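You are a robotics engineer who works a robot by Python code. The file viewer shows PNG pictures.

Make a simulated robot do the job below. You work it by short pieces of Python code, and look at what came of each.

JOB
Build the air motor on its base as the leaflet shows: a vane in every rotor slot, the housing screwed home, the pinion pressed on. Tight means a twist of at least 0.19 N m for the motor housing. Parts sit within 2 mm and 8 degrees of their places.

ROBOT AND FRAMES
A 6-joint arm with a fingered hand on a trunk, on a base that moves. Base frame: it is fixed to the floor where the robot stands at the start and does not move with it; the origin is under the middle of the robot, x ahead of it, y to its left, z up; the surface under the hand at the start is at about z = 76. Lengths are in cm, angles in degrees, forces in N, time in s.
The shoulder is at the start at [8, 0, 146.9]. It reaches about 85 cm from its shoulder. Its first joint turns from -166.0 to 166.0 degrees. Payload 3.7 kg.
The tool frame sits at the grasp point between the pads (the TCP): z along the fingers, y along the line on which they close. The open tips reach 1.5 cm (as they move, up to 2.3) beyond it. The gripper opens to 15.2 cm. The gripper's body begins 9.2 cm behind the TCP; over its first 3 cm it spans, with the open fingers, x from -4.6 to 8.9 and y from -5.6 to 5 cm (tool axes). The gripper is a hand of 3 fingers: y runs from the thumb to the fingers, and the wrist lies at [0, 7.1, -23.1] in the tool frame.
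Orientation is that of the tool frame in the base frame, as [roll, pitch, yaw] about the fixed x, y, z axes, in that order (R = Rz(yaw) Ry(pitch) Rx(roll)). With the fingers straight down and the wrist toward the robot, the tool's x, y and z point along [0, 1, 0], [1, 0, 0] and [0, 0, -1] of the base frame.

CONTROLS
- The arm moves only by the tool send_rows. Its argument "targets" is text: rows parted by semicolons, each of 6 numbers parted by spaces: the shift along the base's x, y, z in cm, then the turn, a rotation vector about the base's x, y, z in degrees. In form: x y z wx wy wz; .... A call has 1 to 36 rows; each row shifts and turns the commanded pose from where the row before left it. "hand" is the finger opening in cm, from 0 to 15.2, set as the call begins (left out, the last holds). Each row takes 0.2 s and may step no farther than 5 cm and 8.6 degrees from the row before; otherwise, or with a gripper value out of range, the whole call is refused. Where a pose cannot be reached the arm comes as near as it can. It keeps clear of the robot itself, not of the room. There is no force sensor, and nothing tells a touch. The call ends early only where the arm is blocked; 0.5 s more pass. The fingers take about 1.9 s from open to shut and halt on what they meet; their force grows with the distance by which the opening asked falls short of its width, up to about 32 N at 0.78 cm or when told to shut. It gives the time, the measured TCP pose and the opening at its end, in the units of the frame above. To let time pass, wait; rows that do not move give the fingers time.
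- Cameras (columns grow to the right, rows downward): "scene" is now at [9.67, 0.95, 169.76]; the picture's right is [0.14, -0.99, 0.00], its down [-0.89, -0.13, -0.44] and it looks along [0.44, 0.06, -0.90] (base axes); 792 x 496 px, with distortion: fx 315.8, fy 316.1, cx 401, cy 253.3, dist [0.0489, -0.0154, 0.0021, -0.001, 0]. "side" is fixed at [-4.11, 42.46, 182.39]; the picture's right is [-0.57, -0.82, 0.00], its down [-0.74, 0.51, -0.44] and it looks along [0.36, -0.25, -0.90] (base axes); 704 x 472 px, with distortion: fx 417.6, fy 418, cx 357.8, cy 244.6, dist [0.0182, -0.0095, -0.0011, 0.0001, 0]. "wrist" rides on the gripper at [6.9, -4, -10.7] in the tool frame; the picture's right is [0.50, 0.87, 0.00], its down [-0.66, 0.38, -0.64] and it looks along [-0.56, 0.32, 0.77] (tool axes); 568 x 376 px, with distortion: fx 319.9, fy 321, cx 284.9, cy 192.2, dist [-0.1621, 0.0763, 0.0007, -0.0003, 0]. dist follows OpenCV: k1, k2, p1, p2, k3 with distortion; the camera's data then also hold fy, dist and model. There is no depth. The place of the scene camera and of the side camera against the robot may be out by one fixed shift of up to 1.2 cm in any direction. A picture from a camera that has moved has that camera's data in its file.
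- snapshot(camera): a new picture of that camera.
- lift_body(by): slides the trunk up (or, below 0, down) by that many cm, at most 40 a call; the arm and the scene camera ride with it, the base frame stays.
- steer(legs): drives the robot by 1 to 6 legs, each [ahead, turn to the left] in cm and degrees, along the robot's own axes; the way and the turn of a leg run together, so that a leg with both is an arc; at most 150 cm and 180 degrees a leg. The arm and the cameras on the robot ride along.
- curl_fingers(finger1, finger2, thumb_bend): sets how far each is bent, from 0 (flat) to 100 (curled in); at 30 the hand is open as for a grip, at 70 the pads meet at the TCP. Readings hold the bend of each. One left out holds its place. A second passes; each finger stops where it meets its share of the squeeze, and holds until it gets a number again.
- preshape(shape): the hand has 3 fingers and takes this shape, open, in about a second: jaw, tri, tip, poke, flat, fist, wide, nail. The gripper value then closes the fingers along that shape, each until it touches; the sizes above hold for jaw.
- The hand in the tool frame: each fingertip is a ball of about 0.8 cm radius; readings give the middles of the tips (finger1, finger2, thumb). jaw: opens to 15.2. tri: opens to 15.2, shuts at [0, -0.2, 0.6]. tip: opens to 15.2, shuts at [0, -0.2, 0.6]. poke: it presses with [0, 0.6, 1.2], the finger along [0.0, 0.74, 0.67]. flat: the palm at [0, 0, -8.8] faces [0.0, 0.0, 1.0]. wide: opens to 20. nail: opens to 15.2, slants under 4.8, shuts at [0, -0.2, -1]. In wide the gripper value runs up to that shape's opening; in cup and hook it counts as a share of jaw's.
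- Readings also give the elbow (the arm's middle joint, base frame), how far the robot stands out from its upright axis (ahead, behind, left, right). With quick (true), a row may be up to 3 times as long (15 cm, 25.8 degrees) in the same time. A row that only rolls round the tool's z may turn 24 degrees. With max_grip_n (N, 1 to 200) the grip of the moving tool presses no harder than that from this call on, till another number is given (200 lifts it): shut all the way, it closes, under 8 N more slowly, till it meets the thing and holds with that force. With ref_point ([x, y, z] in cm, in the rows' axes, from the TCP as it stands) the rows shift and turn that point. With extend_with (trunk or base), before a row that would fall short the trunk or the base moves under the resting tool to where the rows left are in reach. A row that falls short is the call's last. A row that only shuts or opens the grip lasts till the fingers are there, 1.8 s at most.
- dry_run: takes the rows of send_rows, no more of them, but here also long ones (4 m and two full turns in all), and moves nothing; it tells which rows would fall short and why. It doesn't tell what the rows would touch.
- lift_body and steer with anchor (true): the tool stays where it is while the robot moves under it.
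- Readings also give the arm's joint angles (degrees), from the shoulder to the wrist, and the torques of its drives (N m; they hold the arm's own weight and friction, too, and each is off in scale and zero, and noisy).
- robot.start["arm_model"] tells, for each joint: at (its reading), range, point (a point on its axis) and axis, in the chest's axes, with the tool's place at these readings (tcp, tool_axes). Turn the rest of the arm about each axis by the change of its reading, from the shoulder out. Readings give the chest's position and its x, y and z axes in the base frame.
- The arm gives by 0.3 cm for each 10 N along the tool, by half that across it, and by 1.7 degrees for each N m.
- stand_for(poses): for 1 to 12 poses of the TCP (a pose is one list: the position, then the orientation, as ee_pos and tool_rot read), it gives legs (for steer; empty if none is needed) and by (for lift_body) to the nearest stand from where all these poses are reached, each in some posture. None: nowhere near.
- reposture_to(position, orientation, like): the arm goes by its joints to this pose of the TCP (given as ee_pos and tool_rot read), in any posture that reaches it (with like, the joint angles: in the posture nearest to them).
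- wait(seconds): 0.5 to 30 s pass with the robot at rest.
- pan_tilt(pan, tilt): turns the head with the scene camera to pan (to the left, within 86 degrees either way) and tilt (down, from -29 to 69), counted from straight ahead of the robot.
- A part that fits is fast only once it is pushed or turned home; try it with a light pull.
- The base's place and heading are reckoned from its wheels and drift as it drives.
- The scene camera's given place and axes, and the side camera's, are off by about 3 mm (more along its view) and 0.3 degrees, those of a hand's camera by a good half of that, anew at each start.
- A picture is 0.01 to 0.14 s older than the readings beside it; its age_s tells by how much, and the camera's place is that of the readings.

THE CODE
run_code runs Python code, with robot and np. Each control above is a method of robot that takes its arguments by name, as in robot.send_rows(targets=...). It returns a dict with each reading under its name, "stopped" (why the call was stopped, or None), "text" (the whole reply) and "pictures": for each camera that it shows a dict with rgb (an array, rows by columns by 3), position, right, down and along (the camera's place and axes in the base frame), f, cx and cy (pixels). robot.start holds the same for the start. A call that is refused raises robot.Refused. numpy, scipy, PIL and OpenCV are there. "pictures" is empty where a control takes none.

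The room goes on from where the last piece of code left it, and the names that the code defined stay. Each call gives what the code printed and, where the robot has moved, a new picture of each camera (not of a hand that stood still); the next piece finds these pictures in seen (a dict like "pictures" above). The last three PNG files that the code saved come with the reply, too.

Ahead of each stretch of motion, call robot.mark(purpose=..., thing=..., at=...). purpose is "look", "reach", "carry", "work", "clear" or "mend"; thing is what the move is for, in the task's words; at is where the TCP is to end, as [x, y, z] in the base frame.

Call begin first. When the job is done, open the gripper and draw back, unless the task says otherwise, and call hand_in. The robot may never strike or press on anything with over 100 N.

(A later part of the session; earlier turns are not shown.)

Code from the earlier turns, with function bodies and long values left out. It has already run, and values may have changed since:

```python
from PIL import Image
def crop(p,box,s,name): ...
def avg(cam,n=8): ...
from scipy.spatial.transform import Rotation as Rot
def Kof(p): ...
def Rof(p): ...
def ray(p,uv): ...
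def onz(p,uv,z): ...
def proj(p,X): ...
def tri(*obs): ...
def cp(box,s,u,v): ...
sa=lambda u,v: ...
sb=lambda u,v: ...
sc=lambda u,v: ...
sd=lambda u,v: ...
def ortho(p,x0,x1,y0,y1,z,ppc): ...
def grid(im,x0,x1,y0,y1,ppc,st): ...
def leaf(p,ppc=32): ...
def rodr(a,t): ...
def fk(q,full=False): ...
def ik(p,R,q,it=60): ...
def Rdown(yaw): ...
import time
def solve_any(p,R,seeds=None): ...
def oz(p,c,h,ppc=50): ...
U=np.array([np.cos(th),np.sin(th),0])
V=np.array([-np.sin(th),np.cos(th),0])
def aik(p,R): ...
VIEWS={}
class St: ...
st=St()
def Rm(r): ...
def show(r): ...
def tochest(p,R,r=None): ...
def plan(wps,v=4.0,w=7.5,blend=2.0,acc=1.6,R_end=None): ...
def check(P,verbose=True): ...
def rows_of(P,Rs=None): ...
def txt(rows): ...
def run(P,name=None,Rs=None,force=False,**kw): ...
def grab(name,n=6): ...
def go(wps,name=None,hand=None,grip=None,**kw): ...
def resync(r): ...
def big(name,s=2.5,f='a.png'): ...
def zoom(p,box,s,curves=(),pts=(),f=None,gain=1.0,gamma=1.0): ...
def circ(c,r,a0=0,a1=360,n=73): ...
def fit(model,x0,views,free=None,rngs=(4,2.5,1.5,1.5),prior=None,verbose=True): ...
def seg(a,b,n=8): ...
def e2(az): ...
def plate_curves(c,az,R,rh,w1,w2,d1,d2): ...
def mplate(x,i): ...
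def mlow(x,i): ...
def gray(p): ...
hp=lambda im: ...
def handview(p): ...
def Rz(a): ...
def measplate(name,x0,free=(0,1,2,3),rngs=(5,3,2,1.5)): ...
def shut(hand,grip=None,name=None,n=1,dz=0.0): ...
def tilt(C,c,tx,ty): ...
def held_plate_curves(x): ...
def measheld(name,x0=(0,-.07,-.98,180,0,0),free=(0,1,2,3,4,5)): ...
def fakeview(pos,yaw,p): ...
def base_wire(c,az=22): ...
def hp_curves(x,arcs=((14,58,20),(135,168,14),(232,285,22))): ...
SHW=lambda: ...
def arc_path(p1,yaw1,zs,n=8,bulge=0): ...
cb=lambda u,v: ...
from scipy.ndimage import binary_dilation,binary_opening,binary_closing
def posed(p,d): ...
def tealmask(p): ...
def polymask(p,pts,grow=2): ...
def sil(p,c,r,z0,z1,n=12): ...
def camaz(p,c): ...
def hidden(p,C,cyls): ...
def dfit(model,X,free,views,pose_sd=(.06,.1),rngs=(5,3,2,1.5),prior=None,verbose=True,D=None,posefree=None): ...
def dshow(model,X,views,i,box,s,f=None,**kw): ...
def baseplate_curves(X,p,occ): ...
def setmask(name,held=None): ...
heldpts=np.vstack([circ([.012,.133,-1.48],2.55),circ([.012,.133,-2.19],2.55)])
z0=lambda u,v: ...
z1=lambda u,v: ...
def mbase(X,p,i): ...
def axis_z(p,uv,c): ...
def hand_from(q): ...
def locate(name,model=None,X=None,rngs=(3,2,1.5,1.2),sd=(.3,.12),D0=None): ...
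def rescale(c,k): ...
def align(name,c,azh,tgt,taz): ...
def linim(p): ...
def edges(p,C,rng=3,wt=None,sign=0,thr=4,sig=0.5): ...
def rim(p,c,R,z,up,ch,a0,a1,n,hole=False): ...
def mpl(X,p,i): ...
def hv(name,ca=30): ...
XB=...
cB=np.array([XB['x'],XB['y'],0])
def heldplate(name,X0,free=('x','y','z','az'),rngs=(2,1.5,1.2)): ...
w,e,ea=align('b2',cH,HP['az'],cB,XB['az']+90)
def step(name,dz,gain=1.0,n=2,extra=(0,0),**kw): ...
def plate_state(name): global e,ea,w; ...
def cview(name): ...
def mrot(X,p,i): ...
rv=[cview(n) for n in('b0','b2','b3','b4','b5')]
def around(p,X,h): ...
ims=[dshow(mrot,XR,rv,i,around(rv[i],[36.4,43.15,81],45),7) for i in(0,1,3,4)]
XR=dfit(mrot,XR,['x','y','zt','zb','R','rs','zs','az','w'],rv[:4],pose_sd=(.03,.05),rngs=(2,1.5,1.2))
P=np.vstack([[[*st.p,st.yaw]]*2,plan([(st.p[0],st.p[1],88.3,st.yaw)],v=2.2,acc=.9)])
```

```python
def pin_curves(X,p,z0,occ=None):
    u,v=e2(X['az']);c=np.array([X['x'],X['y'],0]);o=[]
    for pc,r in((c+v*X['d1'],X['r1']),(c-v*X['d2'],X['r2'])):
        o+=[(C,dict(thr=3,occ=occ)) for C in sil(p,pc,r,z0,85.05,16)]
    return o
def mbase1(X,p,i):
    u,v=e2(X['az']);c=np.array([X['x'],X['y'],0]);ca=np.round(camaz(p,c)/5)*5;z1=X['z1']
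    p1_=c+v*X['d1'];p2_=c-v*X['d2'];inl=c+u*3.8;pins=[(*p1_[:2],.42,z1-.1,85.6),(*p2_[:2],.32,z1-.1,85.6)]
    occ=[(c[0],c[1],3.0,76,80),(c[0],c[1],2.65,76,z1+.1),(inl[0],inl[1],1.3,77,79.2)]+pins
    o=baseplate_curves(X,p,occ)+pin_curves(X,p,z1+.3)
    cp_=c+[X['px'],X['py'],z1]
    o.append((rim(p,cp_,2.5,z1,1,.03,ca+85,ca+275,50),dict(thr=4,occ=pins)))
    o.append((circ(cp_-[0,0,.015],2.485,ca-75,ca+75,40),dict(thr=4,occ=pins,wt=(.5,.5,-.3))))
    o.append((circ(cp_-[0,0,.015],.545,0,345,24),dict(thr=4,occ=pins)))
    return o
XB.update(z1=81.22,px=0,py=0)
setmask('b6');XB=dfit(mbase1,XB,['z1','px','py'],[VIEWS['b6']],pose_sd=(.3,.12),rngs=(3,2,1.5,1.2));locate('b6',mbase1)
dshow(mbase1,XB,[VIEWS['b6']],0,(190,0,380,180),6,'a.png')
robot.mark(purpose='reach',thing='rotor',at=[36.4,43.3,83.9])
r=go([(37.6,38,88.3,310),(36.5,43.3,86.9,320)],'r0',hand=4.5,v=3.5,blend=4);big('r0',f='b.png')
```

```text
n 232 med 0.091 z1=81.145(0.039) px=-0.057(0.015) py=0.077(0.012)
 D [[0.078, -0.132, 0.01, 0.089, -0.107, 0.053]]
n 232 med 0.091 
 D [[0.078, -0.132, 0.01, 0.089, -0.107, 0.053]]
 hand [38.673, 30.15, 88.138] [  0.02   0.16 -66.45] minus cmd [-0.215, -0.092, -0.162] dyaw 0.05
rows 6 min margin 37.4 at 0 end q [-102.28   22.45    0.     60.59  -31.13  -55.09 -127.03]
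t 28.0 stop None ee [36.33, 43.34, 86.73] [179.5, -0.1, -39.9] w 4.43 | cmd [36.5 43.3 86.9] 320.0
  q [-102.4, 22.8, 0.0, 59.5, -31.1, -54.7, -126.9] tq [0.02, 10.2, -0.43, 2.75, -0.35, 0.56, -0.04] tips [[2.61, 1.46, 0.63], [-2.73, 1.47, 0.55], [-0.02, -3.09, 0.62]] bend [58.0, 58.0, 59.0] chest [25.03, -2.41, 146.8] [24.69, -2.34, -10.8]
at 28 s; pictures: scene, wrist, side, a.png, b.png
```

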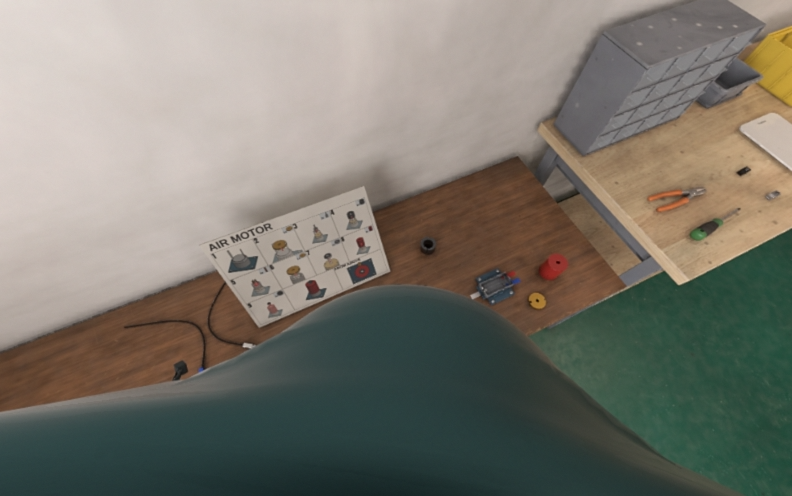

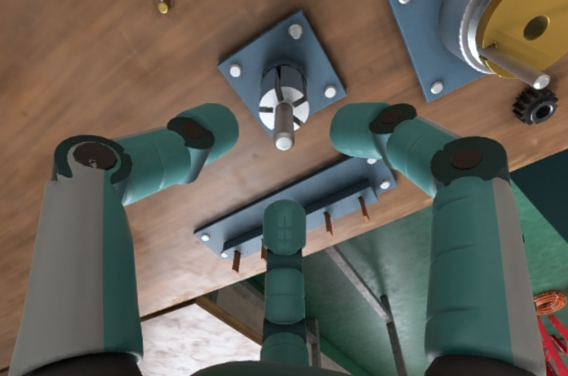

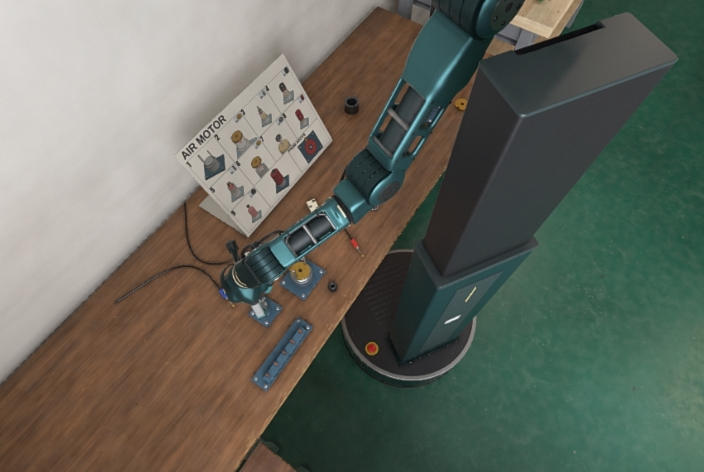

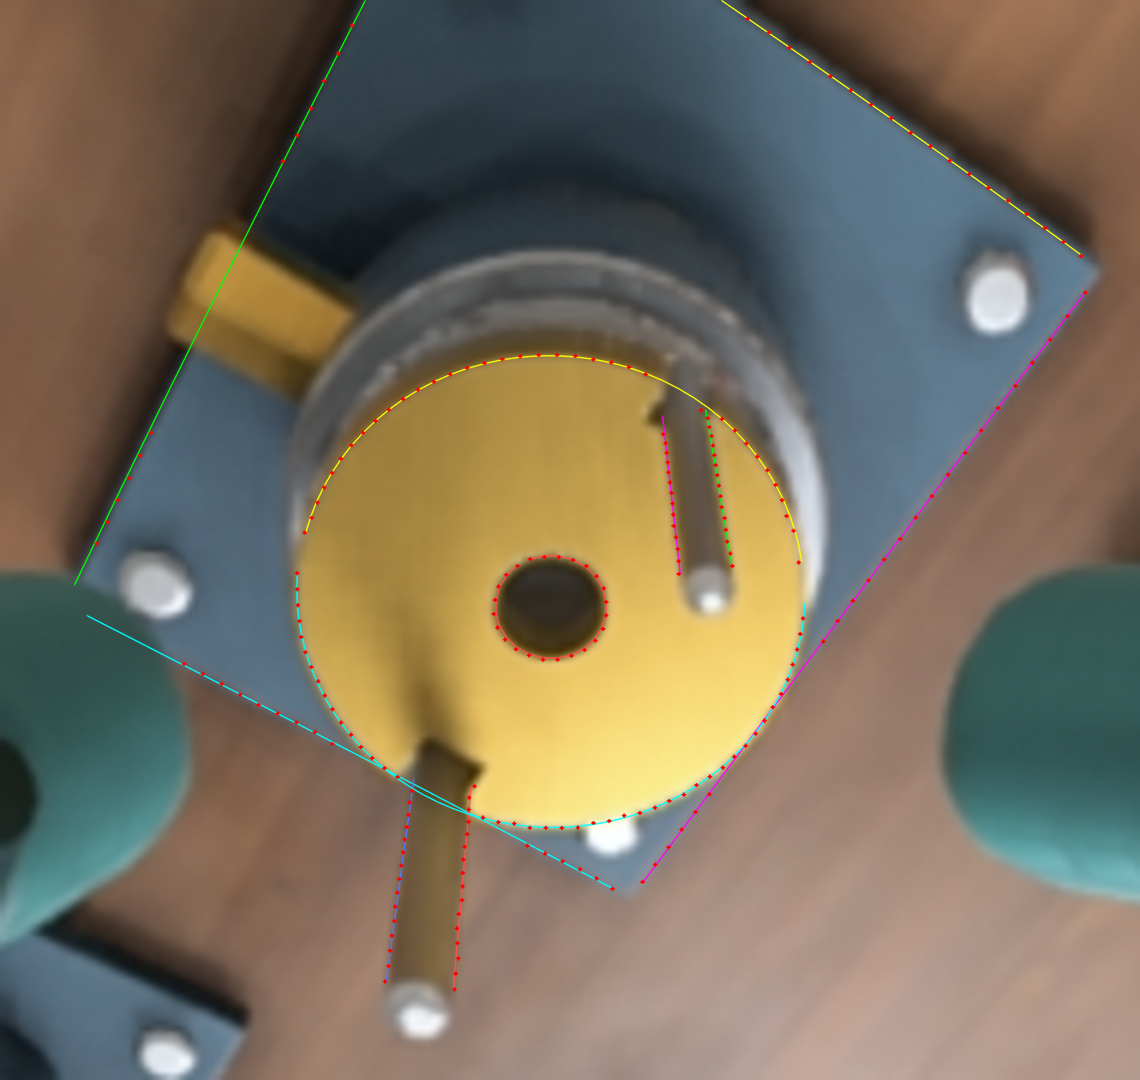

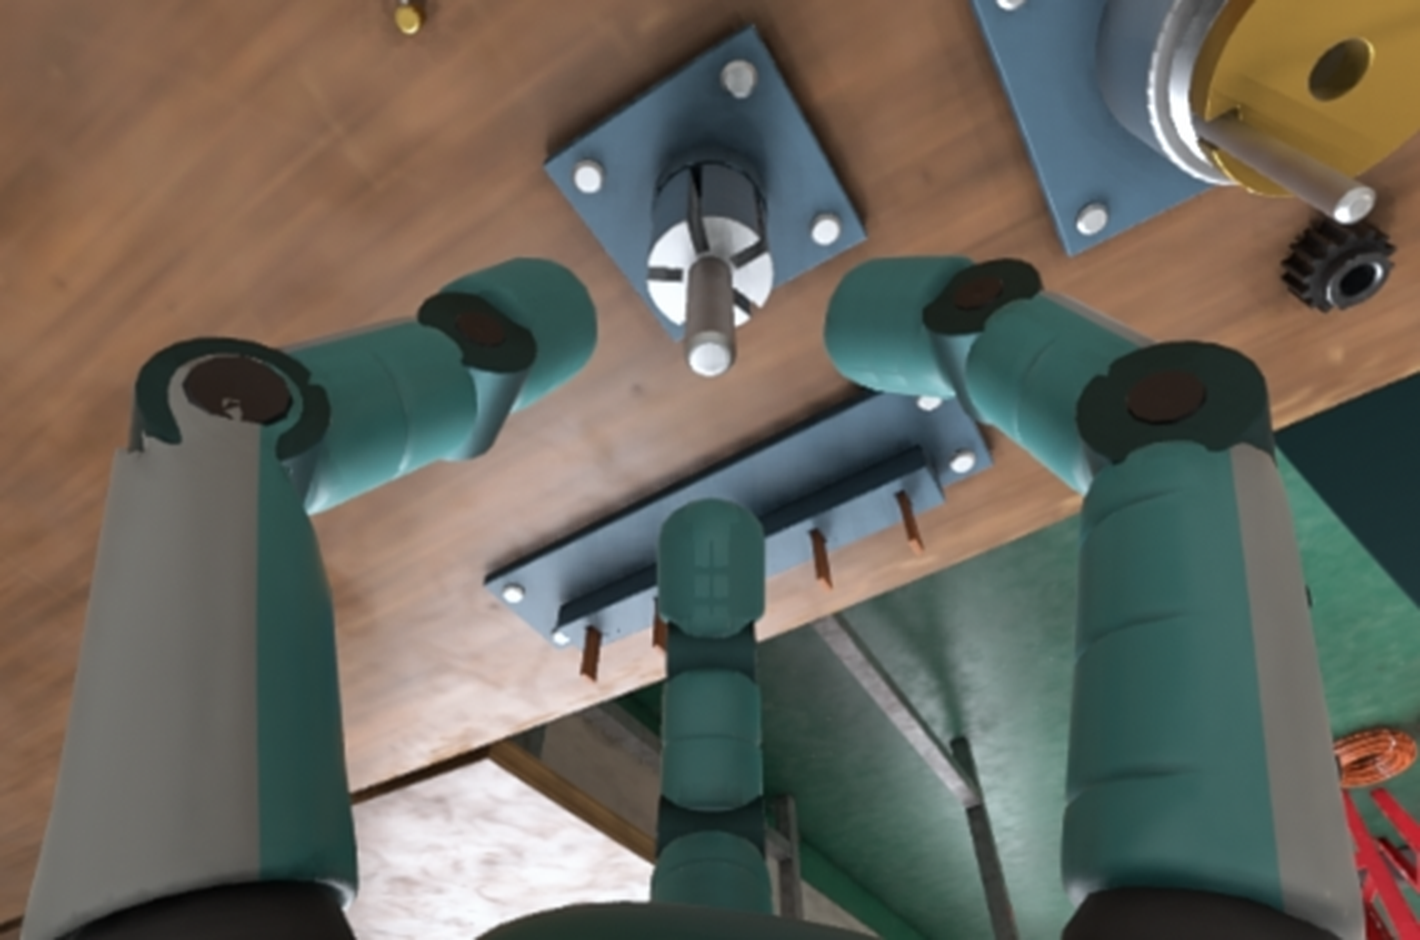

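```python
from scipy.ndimage import binary_fill_holes,label
def tealmask(p):
    im=p['rgb'].astype(float);R,G,B=im[...,0],im[...,1],im[...,2]
    m=(G>R*1.2+3)&(G>B*0.93);m=binary_opening(m,iterations=2);m=binary_fill_holes(binary_closing(np.pad(m,8,mode='edge'),iterations=4)[8:-8,8:-8])
    m[165:,:110]=True;m[165:,470:]=True
    return binary_dilation(m,iterations=3)
def sub(X,pre): return {k[len(pre):]:v for k,v in X.items() if k.startswith(pre)}
def mglob(X,p,i):
    B_=sub(X,'B');o=[]
    o+={0:mbase,1:mbase1}[p['lvl']](B_,p,i)
    S_=dict(sub(X,'S'),az=X['Baz'],zp=X['Bzp']);occ=[(S_['x'],S_['y'],1.7,76,81.2 if p['rot'] else 77.8),(S_['x'],S_['y'],.6,76,84.5 if p['rot'] else 77),(B_['x'],B_['y'],2.9,76,81.4)]
    for s in(1,-1): occ.append((*(np.array([B_['x'],B_['y'],0])+s*2.25*V)[:2],.4,80,85.5))
    o+=baseplate_curves(S_,p,occ)
    K_=dict(sub(X,'K'),az=X['Baz'],zp=X['Bzp']);u,v=e2(X['Baz']);o+=baseplate_curves(K_,p,occ+[(*(np.array([K_['x'],K_['y'],0])-u*.4+v*t)[:2],1.25,76,77.9) for t in np.arange(-7,7.1,1)])
    if p['rot']: o+=mrot(sub(X,'R'),p,i)
    return o
XG={**{'B'+k:v for k,v in XB.items()},**{'R'+k:v for k,v in XR.items()},'Sx':36.38,'Sy':43.3,'Sa':3.2,'Sb':3.2,'Kx':23.9,'Ky':45.,'Ka':2.5,'Kb':9.5}
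XG.update(Bz1=81.21,Bpx=0,Bpy=0)
p=VIEWS['r0'];q=VIEWS['b6']['q']
for n,uv in [('S',(752,27)),('S',(546,163)),('S',(866,236)),('K',(486,582)),('K',(991,464))]: X=onz(p,cb(*uv),76.47);print(n,X,X@U,X@V)
for n,uv in [('S',(577,425)),('S',(510,539)),('K',(704,479)),('K',(806,528)),('K',(515,722))]: X=onz(q,cb(*uv),76.47);print(n,X,X@U,X@V)
print(cB@U,cB@V)
```

```text
S [40.6  41.56 76.47] 53.21209424078577 23.32143934567879
S [38.27 47.35 76.47] 53.2253824467798 29.567117633381805
S [34.77 39.21 76.47] 46.923527674153874 23.334255654119293
K [23.3  54.44 76.47] 42.0004466322175 41.746616406208105
K [25.86 35.36 76.47] 37.22586712490293 23.09394329324434
S [34.85 38.88 76.47] 46.881250342338234 22.99099253659961
S [32.37 44.79 76.47] 46.79146062841368 29.398474149326574
K [30.29 36.79 76.47] 41.870308966470915 22.765254720154662
K [26.   35.1  76.47] 37.2587481969241 22.8044737405433
K [23.21 54.05 76.47] 41.76742076474897 41.41777364755572
47.436182524231235 13.372358026598961
at 28 s; pictures: none, as the robot has not moved
```

```python
S_=50.0*U+26.2*V;K_=39.55*U+32.1*V
XG.update(Sx=S_[0],Sy=S_[1],Sa=3.17,Sb=3.17,Kx=K_[0],Ky=K_[1],Ka=2.3,Kb=9.3)
gv=[];D0=[]
for n,l in(('b0',0),('b1',0),('b2',0),('b4',0),('b5',1),('b6',1),('r0',1)):
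    p=setmask(n,heldpts if n not in('b6','r0') else None);p['lvl']=l;p['rot']=True;gv.append(p)
    if 'q' in p: D0.append(np.r_[p['q']['position']-p['position'],np.degrees(Rot.from_matrix(Rof(p['q']).T@Rof(p)).as_rotvec())])
    else: D0.append([-.05,-.2,0,0,0,0])
fr=['Bx','By','Baz','Bzp','Ba','Bb','Bzt','BRt','Bz1','Bpx','Bpy','Sx','Sy','Sa','Sb','Kx','Ky','Ka','Kb','Rx','Ry','Rzt','Rzb','RR','Rrs','Rzs','Raz','Rw']
t=time.time();XG=dfit(mglob,XG,fr,gv,pose_sd=(.08,.12),rngs=(3,2,1.5,1.2),D=D0,prior=lambda Y:[(Y['Bz1']-Y['Bzt']-.75)/.03,Y['Bpx']/.03,Y['Bpy']/.03]);print(time.time()-t)
for p,d in zip(gv,dfit.D): p['q']=posed(p,d)
dshow(mglob,XG,gv,6,(170,0,568,290),3.5,'a.png');dshow(mglob,XG,gv,6,(245,50,325,160),10,'b.png');
```

```text
n 2339 med 0.111 Bx=38.933(0.034) By=30.281(0.033) Baz=21.985(0.063) Bzp=76.476(0.046) Ba=4.203(0.007) Bb=4.984(0.009) Bzt=80.509(0.041) BRt=2.360(0.005) Bz1=81.284(0.039) Bpx=-0.010(0.007) Bpy=0.037(0.007) Sx=36.394(0.038) Sy=43.294(0.041) Sa=3.192(0.008) Sb=3.170(0.007) Kx=24.414(0.050) Ky=44.922(0.048) Ka=2.367(0.012) Kb=9.450(0.018) Rx=36.396(0.037) Ry=43.311(0.040) Rzt=81.081(0.041) Rzb=77.748(0.047) RR=1.416(0.004) Rrs=0.494(0.004) Rzs=84.447(0.039) Raz=-68.114(0.204) Rw=0.347(0.007)
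 D [[-0.059, -0.019, 0.052, 0.157, -0.001, -0.021], [0.005, 0.11, 0.042, 0.114, -0.013, -0.013], [0.028, 0.019, 0.069, 0.049, -0.006, -0.001], [0.003, -0.008, -0.041, 0.014, -0.027, 0.09], [0.015, -0.046, -0.126, 0.081, -0.065, 0.006], [0.072, -0.057, 0.066, 0.131, -0.055, -0.028], [-0.064, 0.002, -0.062, -0.081, 0.045, -0.038]]
28.002387762069702
at 28 s; pictures: a.png, b.png
```

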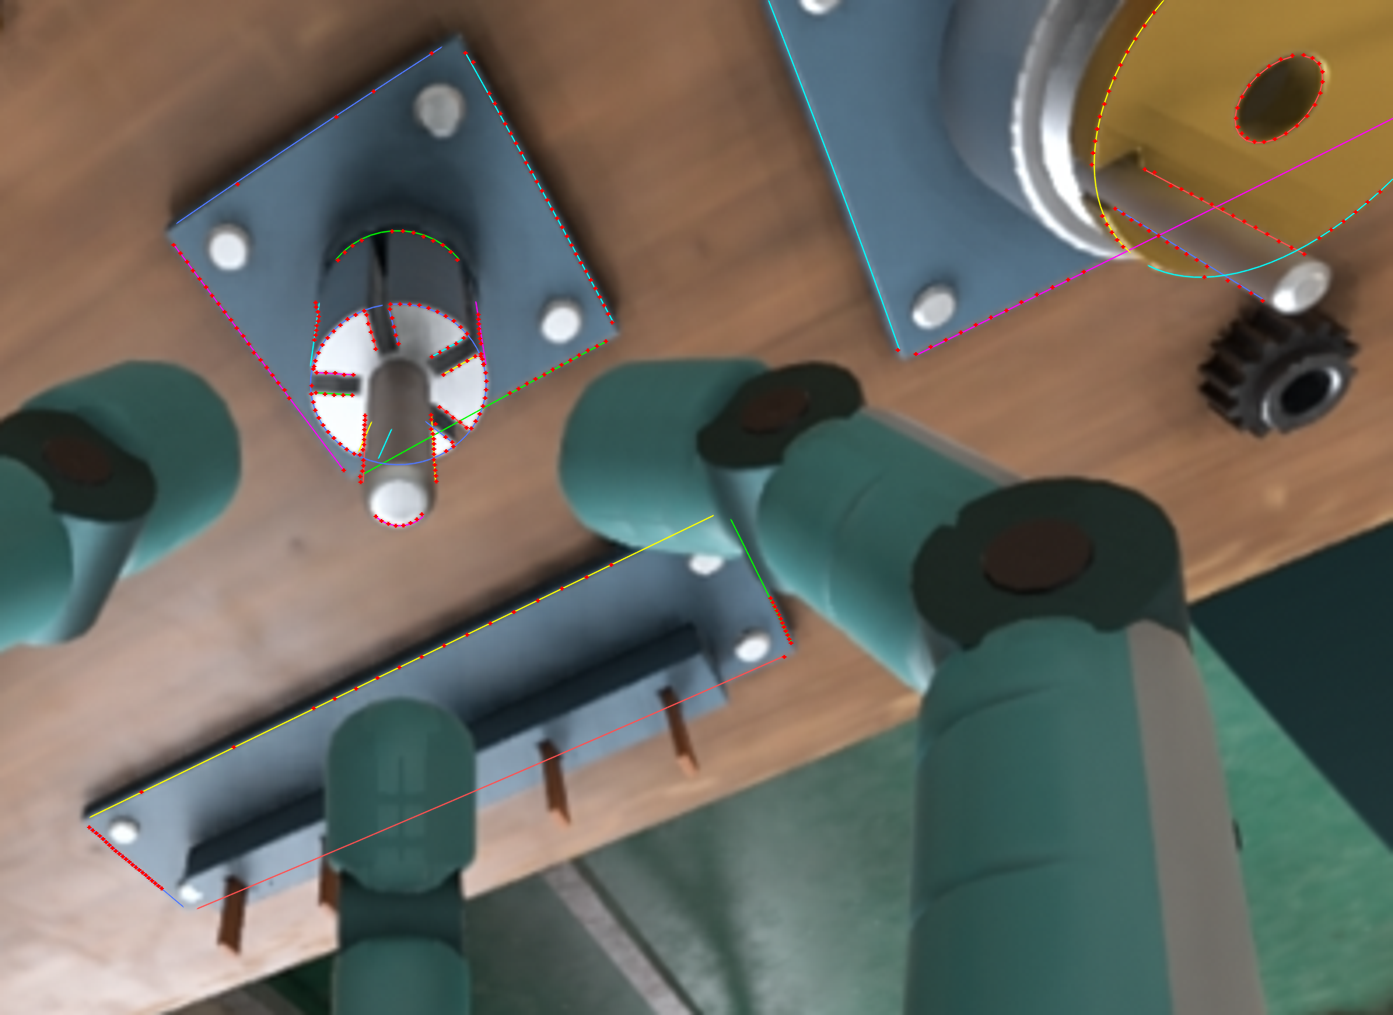

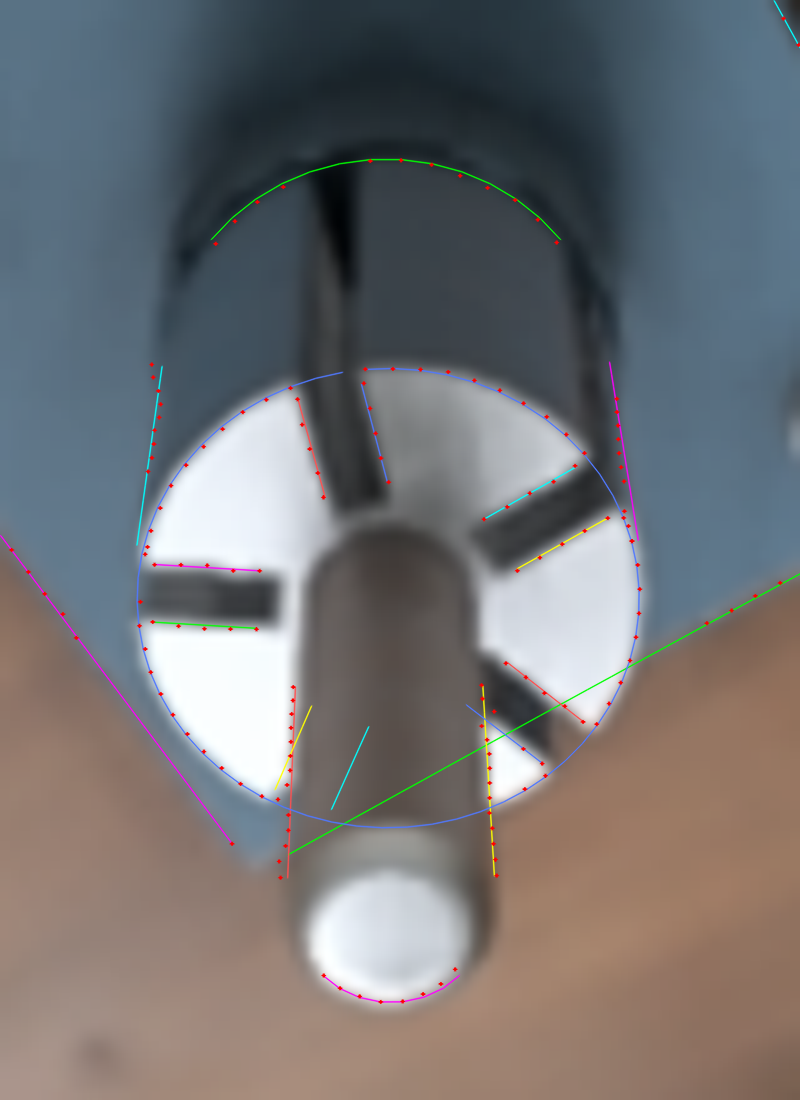

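```python
XB=sub(XG,'B');XR=sub(XG,'R');cB=np.array([XB['x'],XB['y'],0])
def mloc(X,p,i): return mglob(X,p,i)
def loc(name,lvl,rot,held=None,rngs=(3,2,1.5,1.2),**kw):
    p=setmask(name,held);p['lvl']=lvl;p['rot']=rot;return locate(name,mglob,XG,rngs=rngs,**kw)
hp_,R=hand_from(VIEWS['r0']['q']);G0=np.array([.03,.02,0]);print(hp_,hp_-st.p,Rot.from_matrix(R).as_euler('xyz',True))
t=np.array([XR['x'],XR['y'],83.85])-Rz(st.yaw)@G0-(hp_-st.p)
r=go([(*t,st.yaw)],'r1',hand=3.0,v=1.5,acc=.6)
hp_,R=loc('r1',1,True);print('rotor in hand',R.T@(np.array([XR['x'],XR['y'],83.25])-hp_));big('r1')
```

```text
[36.19 43.31 86.66] [-0.31  0.01 -0.24] [ -0.52  -0.05 -39.83]
rows 5 min margin 24.5 at 4 end q [-102.04   24.72    0.     50.36  -34.44  -48.26 -121.78]
t 29.3 stop None ee [36.77, 43.36, 83.99] [179.7, -0.1, -39.8] w 2.85 | cmd [36.67 43.31 84.09] 320.0
  q [-101.9, 24.9, 0.0, 49.7, -34.2, -47.9, -122.0] tq [-0.04, 9.98, -0.48, 2.87, -0.38, 0.33, -0.06] tips [[1.95, 1.14, 0.58], [-1.96, 1.11, 0.54], [0.02, -2.31, 0.59]] bend [63.0, 63.0, 63.0] chest [25.03, -2.39, 146.8] [24.69, -2.34, -10.8]
n 263 med 0.133 
 D [[-0.032, 0.035, -0.107, -0.058, 0.074, 0.015]]
 hand [36.577, 43.293, 83.948] [ -0.47   0.02 -39.82] minus cmd [-0.095, -0.015, -0.143] dyaw 0.18
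rotor in hand [-0.15 -0.1  -0.7 ]
at 29 s; pictures: scene, wrist, side, a.png
```

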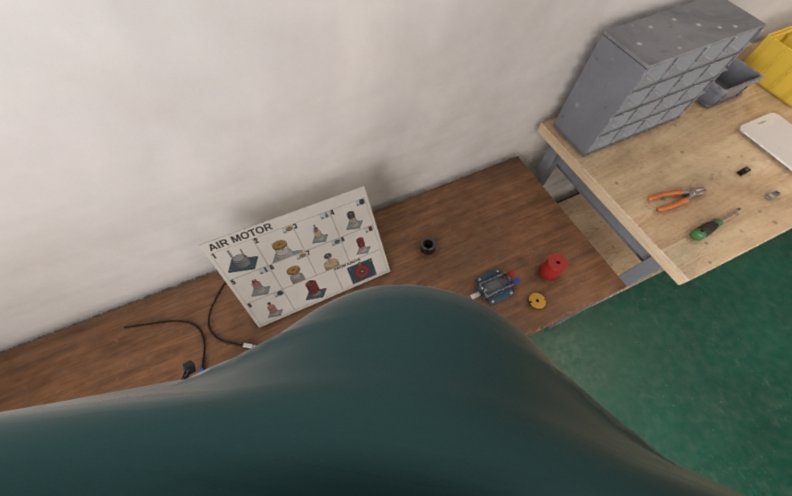

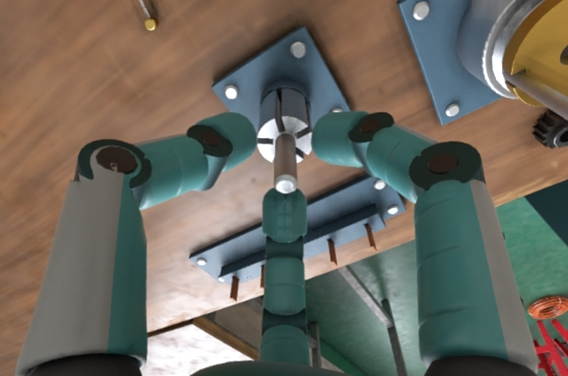

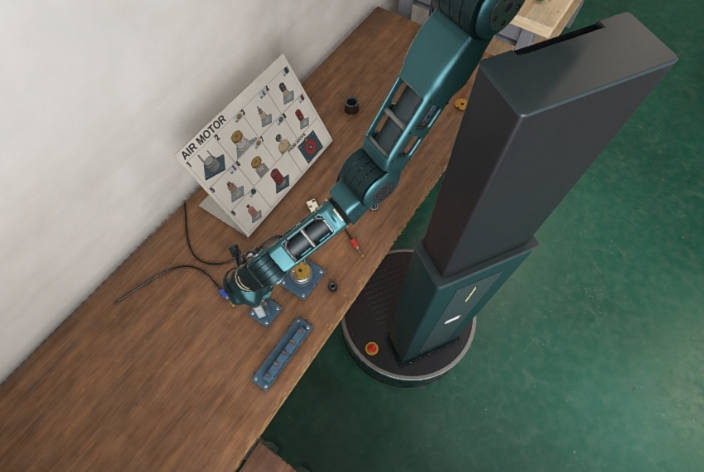

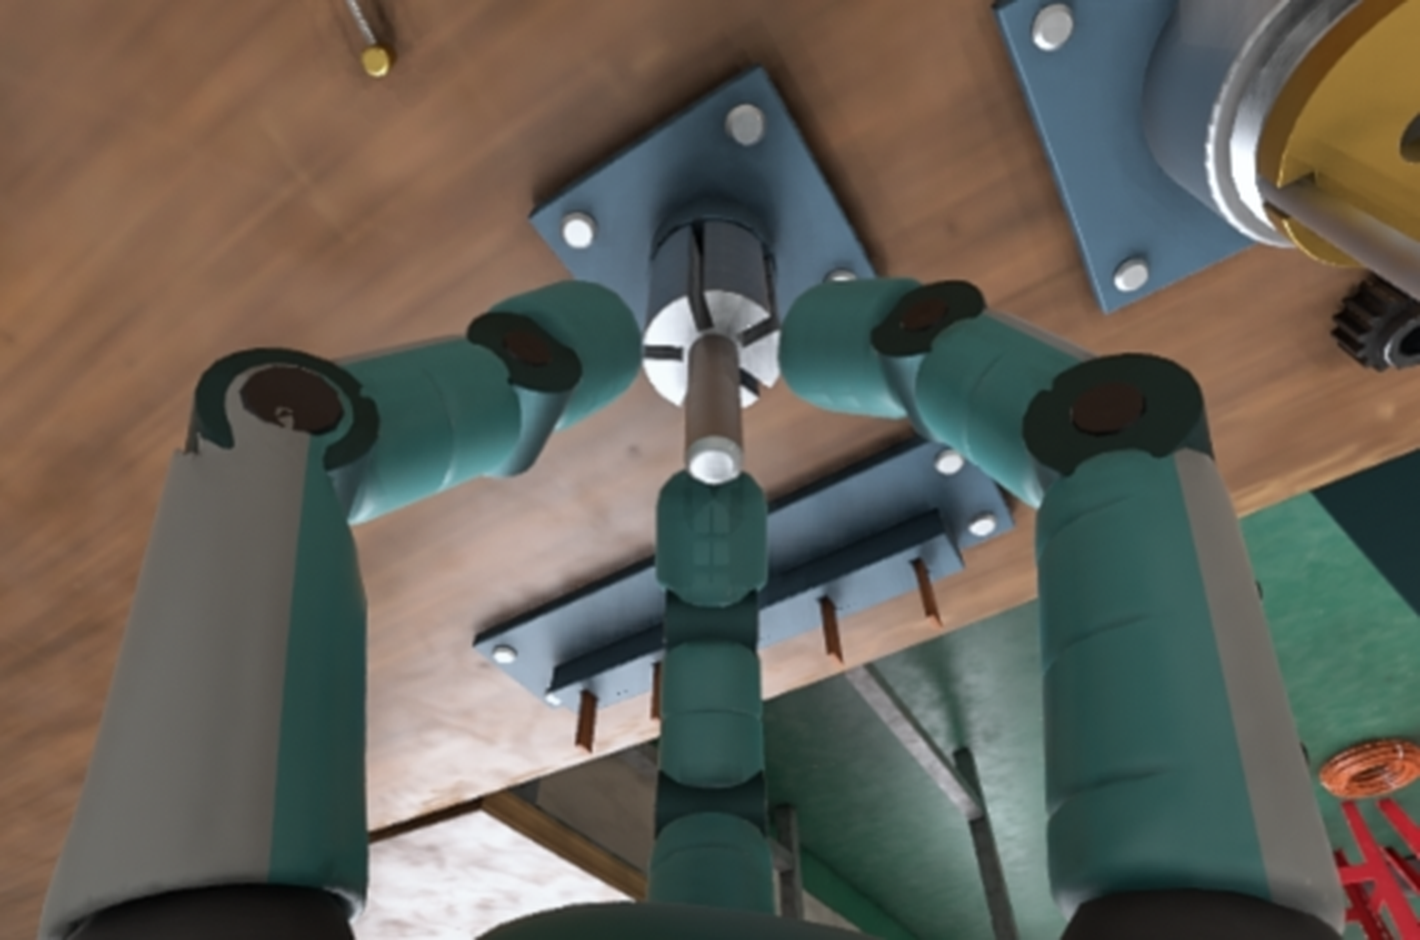

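```python
d=R@(np.array([-.15,-.10,0])-G0)
r=run(np.array([[st.p[0]+d[0],st.p[1]+d[1],st.p[2]-.05,st.yaw]]*2),'r2')
hp_,R=loc('r2',1,True);print('rotor in hand',R.T@(np.array([XR['x'],XR['y'],83.25])-hp_))
r=shut(0,15,'r3',n=4);big('r3')
```

```text
rows 2 min margin 24.2 at 0 end q [-102.34   24.8     0.     50.12  -34.66  -48.28 -121.34]
t 29.9 stop None ee [36.39, 43.33, 83.98] [179.7, -0.1, -39.8] w 2.89 | cmd [36.46 43.33 84.04] 320.0
  q [-102.2, 25.0, 0.0, 49.4, -34.4, -48.0, -121.6] tq [-0.48, 10.5, -0.58, 2.63, -0.45, 0.42, -0.02] tips [[2.0, 1.26, 0.59], [-1.95, 1.15, 0.6], [0.02, -2.31, 0.59]] bend [62.0, 62.0, 63.0] chest [25.03, -2.38, 146.8] [24.69, -2.34, -10.8]
n 268 med 0.141 
 D [[-0.0, 0.044, -0.178, -0.041, 0.157, 0.057]]
 hand [36.352, 43.3, 83.924] [ -0.48  -0.02 -39.83] minus cmd [-0.105, -0.031, -0.117] dyaw 0.17
rotor in hand [ 0.03  0.04 -0.67]
rows 4 min margin 24.2 at 0 end q [-102.34   24.78    0.     50.15  -34.64  -48.3  -121.34]
t 31.5 stop None ee [36.5, 43.3, 83.99] [179.5, 0.0, -39.8] w 0.48 | cmd [36.46 43.33 84.04] 320.0
  q [-102.2, 25.0, 0.0, 49.2, -34.5, -47.8, -121.5] tq [-0.26, 10.65, -0.49, 2.59, -0.46, 0.39, -0.04] tips [[1.05, 0.6, 0.48], [-0.85, 0.45, 0.59], [-0.04, -0.85, 0.53]] bend [68.0, 69.0, 69.0] chest [25.02, -2.27, 146.97] [24.69, -2.34, -10.8]
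at 32 s; pictures: scene, wrist, side, a.png
```

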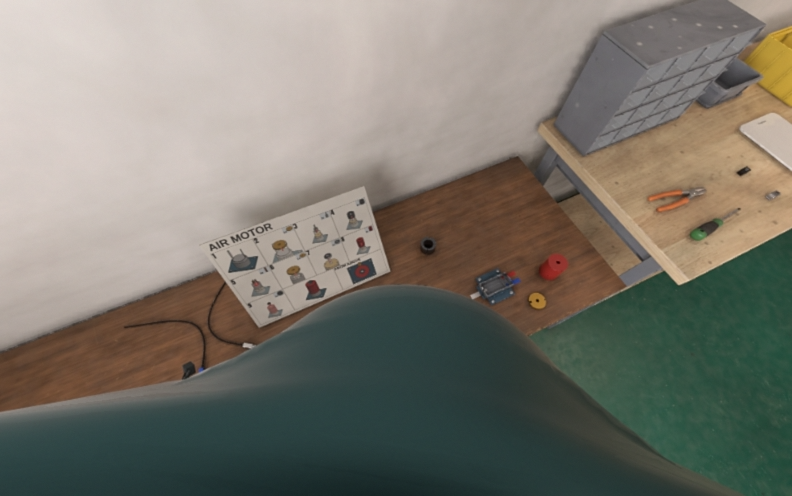

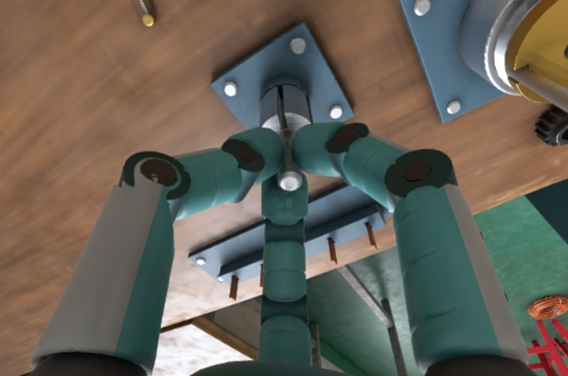

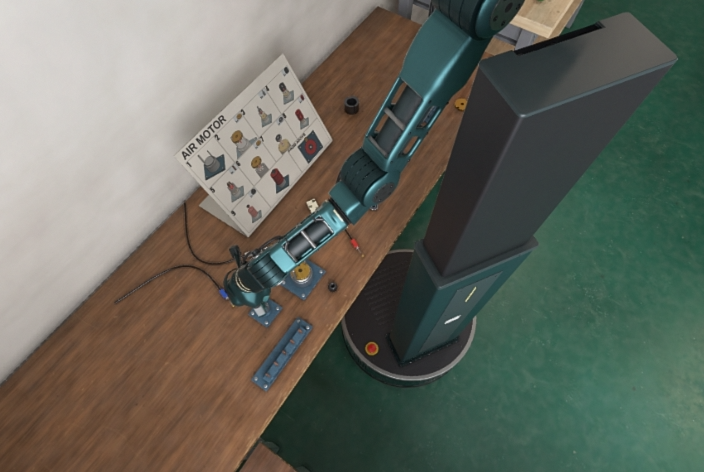

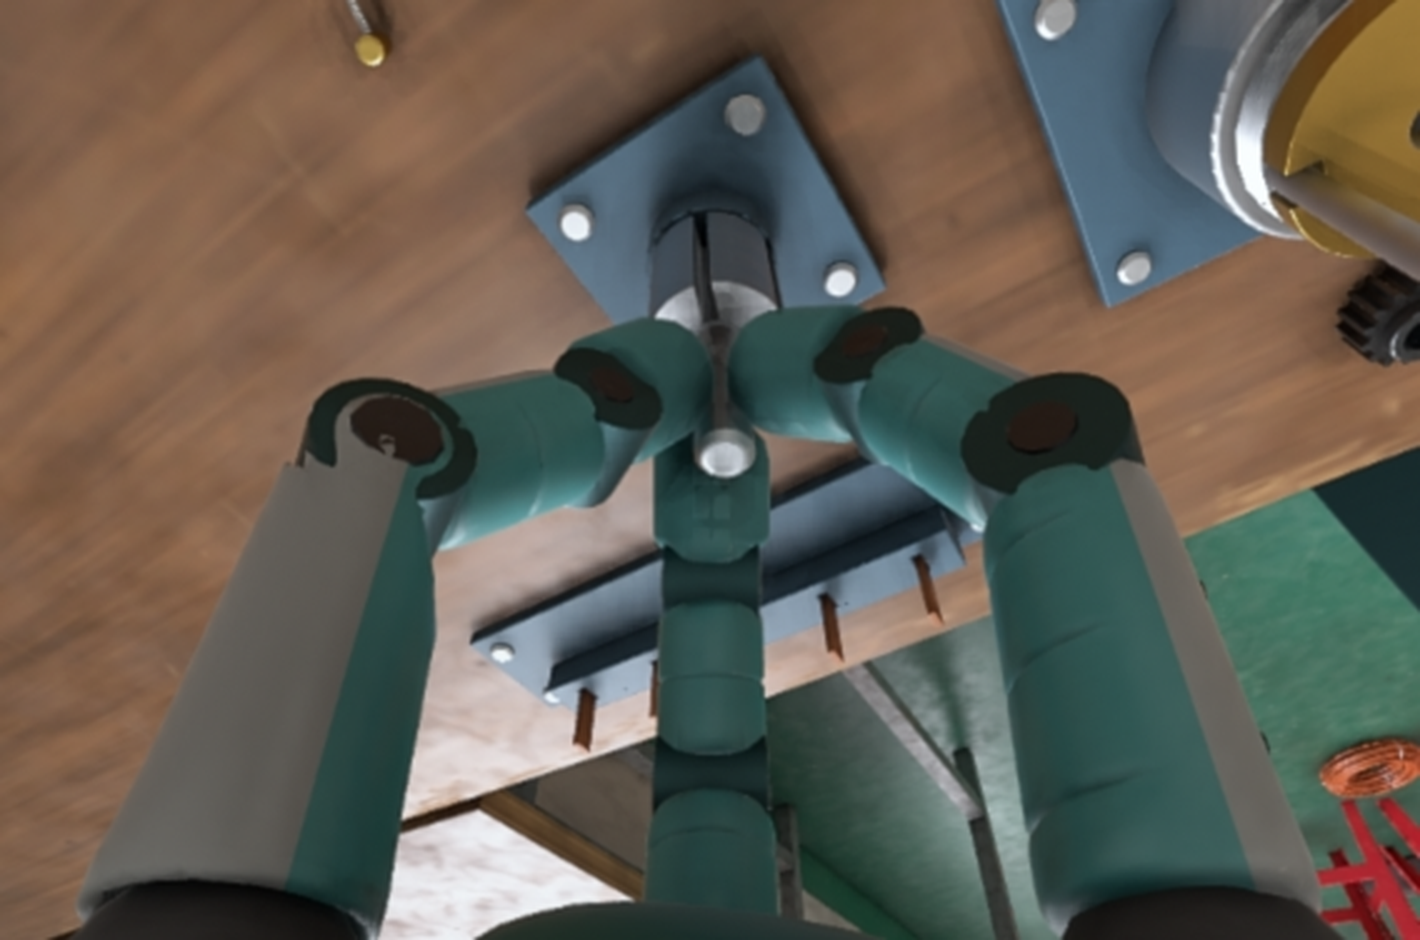

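```python
robot.mark(purpose='carry',thing='rotor',at=[38.93,30.28,87.5])
P=np.array([[st.p[0],st.p[1],st.p[2]+d,st.yaw] for d in(.2,.5,.9,1.5,2.3,3.0)])
r=run(P,'r4');big('r4');zoom(VIEWS['r4'],(235,60,335,205),8,f='b.png',gamma=.8);
```

```text
rows 6 min margin 25.0 at 0 end q [-102.33   22.27    0.     60.85  -31.13  -55.16 -127.02]
t 33.1 stop None ee [36.55, 43.34, 87.09] [179.7, 0.0, -39.9] w 0.41 | cmd [36.46 43.33 87.04] 320.0
  q [-102.2, 22.6, 0.0, 60.6, -30.7, -55.3, -127.5] tq [-0.14, 10.55, -0.54, 3.04, -0.41, 0.52, -0.08] tips [[1.03, 0.59, 0.45], [-0.85, 0.45, 0.59], [-0.03, -0.74, 0.59]] bend [68.0, 69.0, 70.0] chest [25.02, -2.28, 146.97] [24.69, -2.34, -10.8]
at 33 s; pictures: scene, wrist, side, a.png, b.png
```

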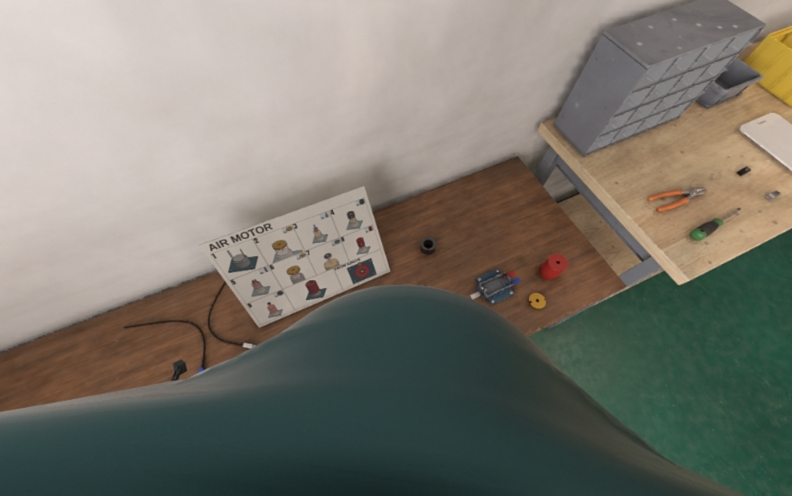

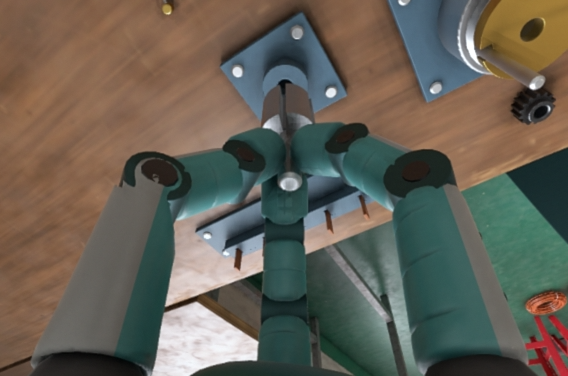

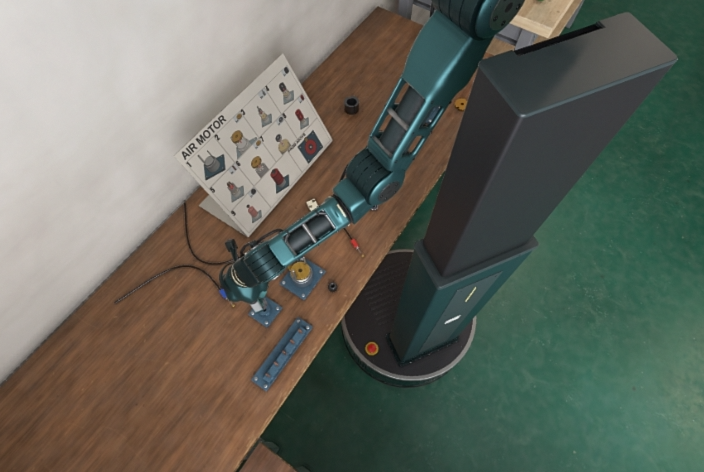

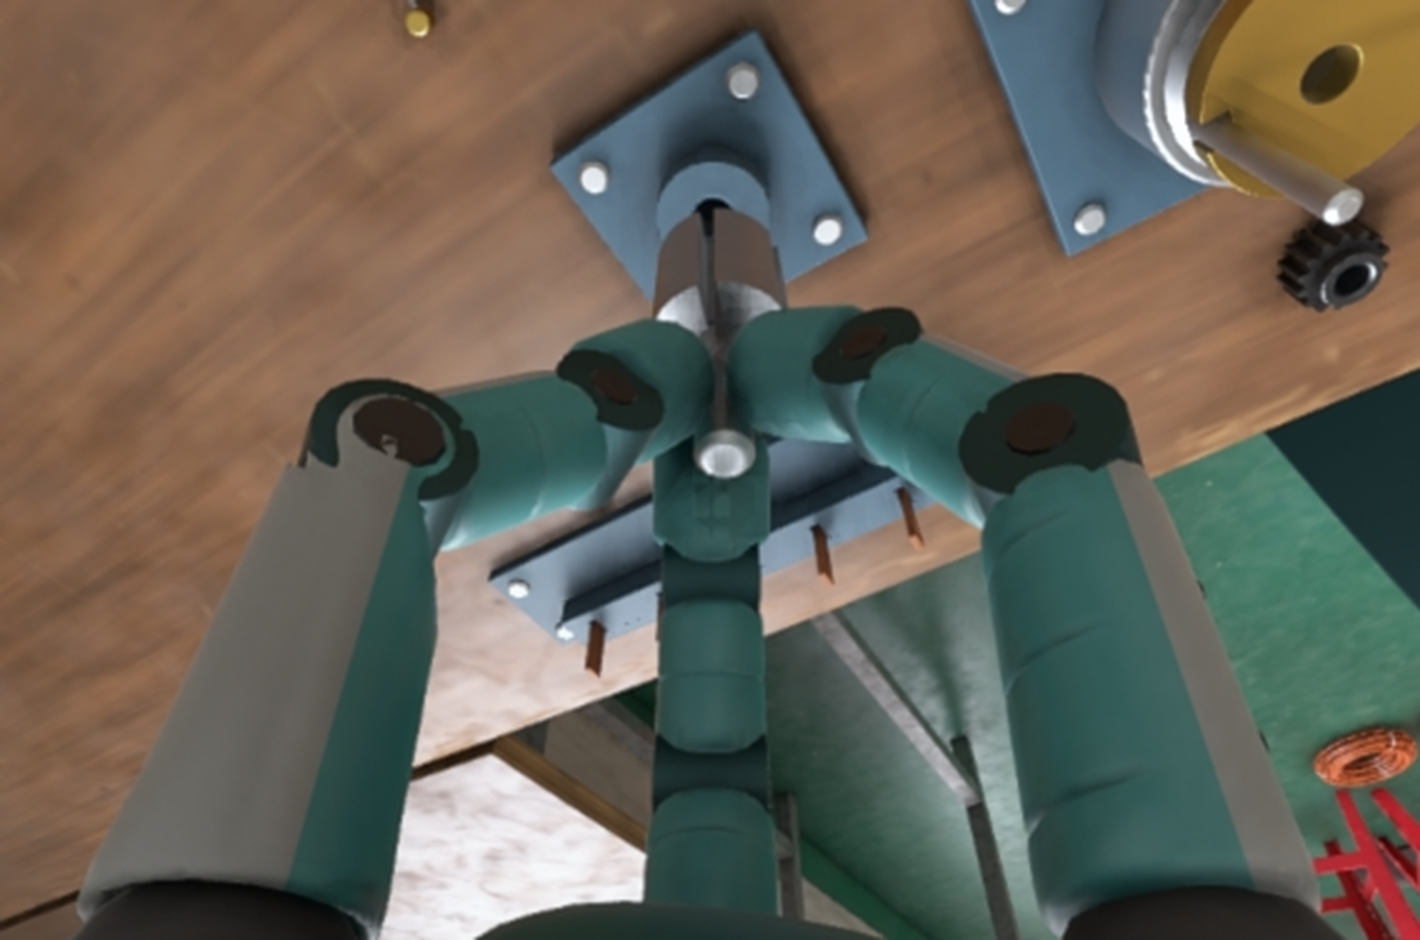

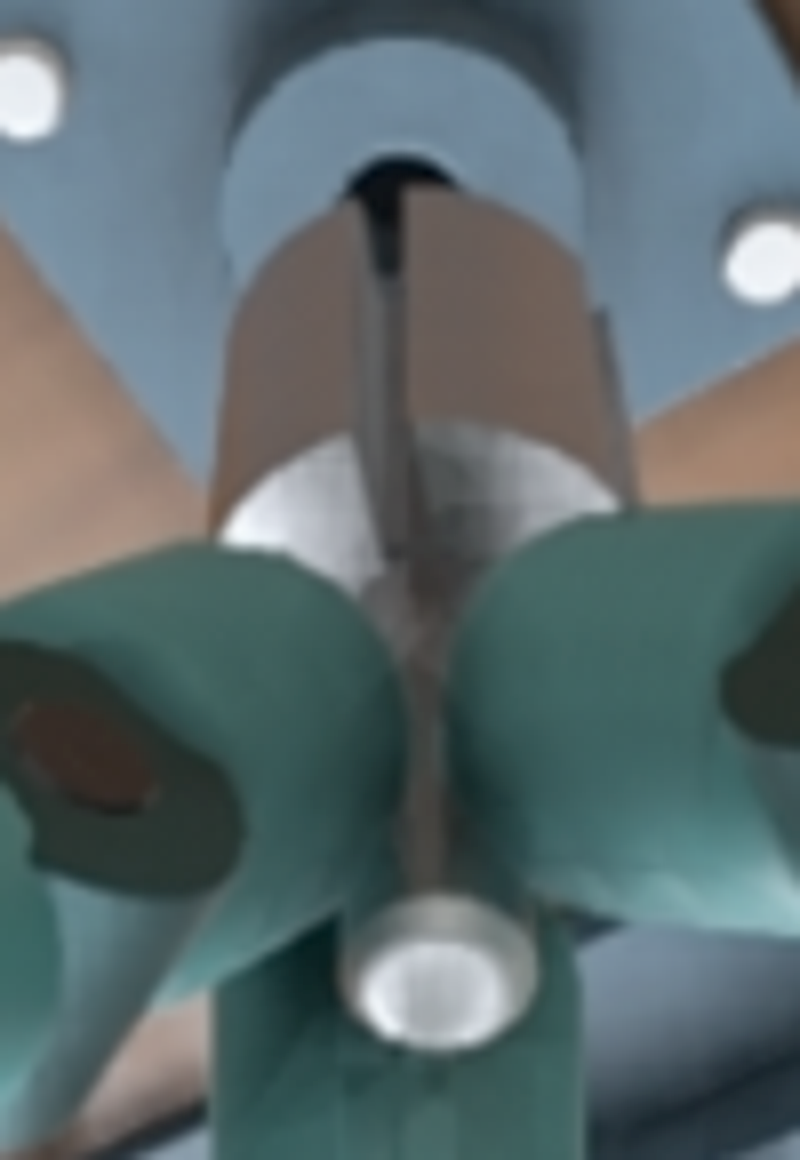

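```python
def localview(p,c,Rl):
    q=dict(p);q['position']=Rl.T@(np.array(p['position'])-c);q['right'],q['down'],q['along']=Rof(p)@Rl;return q
def partR(X): return Rot.from_rotvec(np.radians([X.get('tx',0),X.get('ty',0),0])).as_matrix()
def mhr(X,p,i):
    c=np.array([X['x'],X['y'],X['z']]);Rl=partR(X);q=localview(p,c,Rl);ca=p.get('ca',30);R=X['R'];O=np.zeros(3);o=[]
    slots=[(*(e2(X['az']+72*k)[0]*R)[:2],.26,-.05,X['h']+.05) for k in range(5)]
    def noslot(C): 
        return C
    o+=[(C,dict(thr=2.5)) for C in sil(q,O,R,.3,X['h']-.3,14)]
    a=X['az0']
    for a0,a1 in((a-62,a-10),(a+10,a+62)):
        o.append((circ([0,0,X['hb']],R,a0,a1,12),dict(thr=3)));o.append((circ([0,0,X['h']],R-X['ct'],a0,a1,12),dict(thr=4)))
    o.append((circ([0,0,X['hs']],X['rt'],0,345,24),dict(thr=5,nomask=True)))
    u,v=e2(X['az'])
    for s in(1,-1): o.append((seg([0,0,X['h']]+u*.75+s*v*X['w']/2,[0,0,X['h']]+u*1.3+s*v*X['w']/2,6),dict(thr=4,w=.5)))
    return [(C@Rl.T+c,k) for C,k in o]
HR=dict(R=1.41,h=3.333,hb=0,ct=.025,hs=6.72,rt=.36,w=.34)
hp_,R=hand_from(VIEWS['r2']['q']);c=R.T@(np.array([XR['x'],XR['y'],XR['zb']])-hp_);tv=np.degrees(Rot.from_matrix(R.T@Rz(320)).as_rotvec());print(c,tv)
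azh=(XR['az']+72-320.2)%360;print(azh)
X=dict(HR,x=c[0],y=c[1],z=c[2],tx=tv[0],ty=tv[1],az=azh,az0=azh);h=hv('r2')
X=dfit(mhr,X,['hs','rt','ct','hb','az'],[h],pose_sd=None,rngs=(2,1.5,1.2));dshow(mhr,X,[h],0,(235,60,335,205),7,'a.png')
for k in('hs','rt','ct','hb'):HR[k]=X[k]
X2=dfit(mhr,X,['x','y','z','tx','ty','az'],[h],pose_sd=None,rngs=(1.5,1.2))
h=hv('r4');X4=dict(X2);X4['x']+=.08;X4['y']-=.14;X4=dfit(mhr,X4,['x','y','z','tx','ty','az'],[h],pose_sd=None,rngs=(3,2,1.5,1.2));dshow(mhr,X4,[h],0,(235,60,335,205),7,'b.png');
```

```text
[ 0.02  0.09 -6.18] [ 0.48  0.02 -0.17]
43.68648134246433
n 100 med 0.164 hs=6.783(0.012) rt=0.351(0.008) ct=0.025(0.007) hb=0.002(0.023) az=43.927(0.823)
n 101 med 0.131 x=-0.013(0.019) y=0.058(0.011) z=-6.319(0.062) tx=0.469(0.157) ty=-0.613(0.233) az=43.287(0.913)
n 97 med 0.126 x=0.198(0.017) y=-0.040(0.010) z=-6.234(0.058) tx=1.234(0.155) ty=-1.592(0.237) az=41.996(1.081)
at 33 s; pictures: a.png, b.png
```

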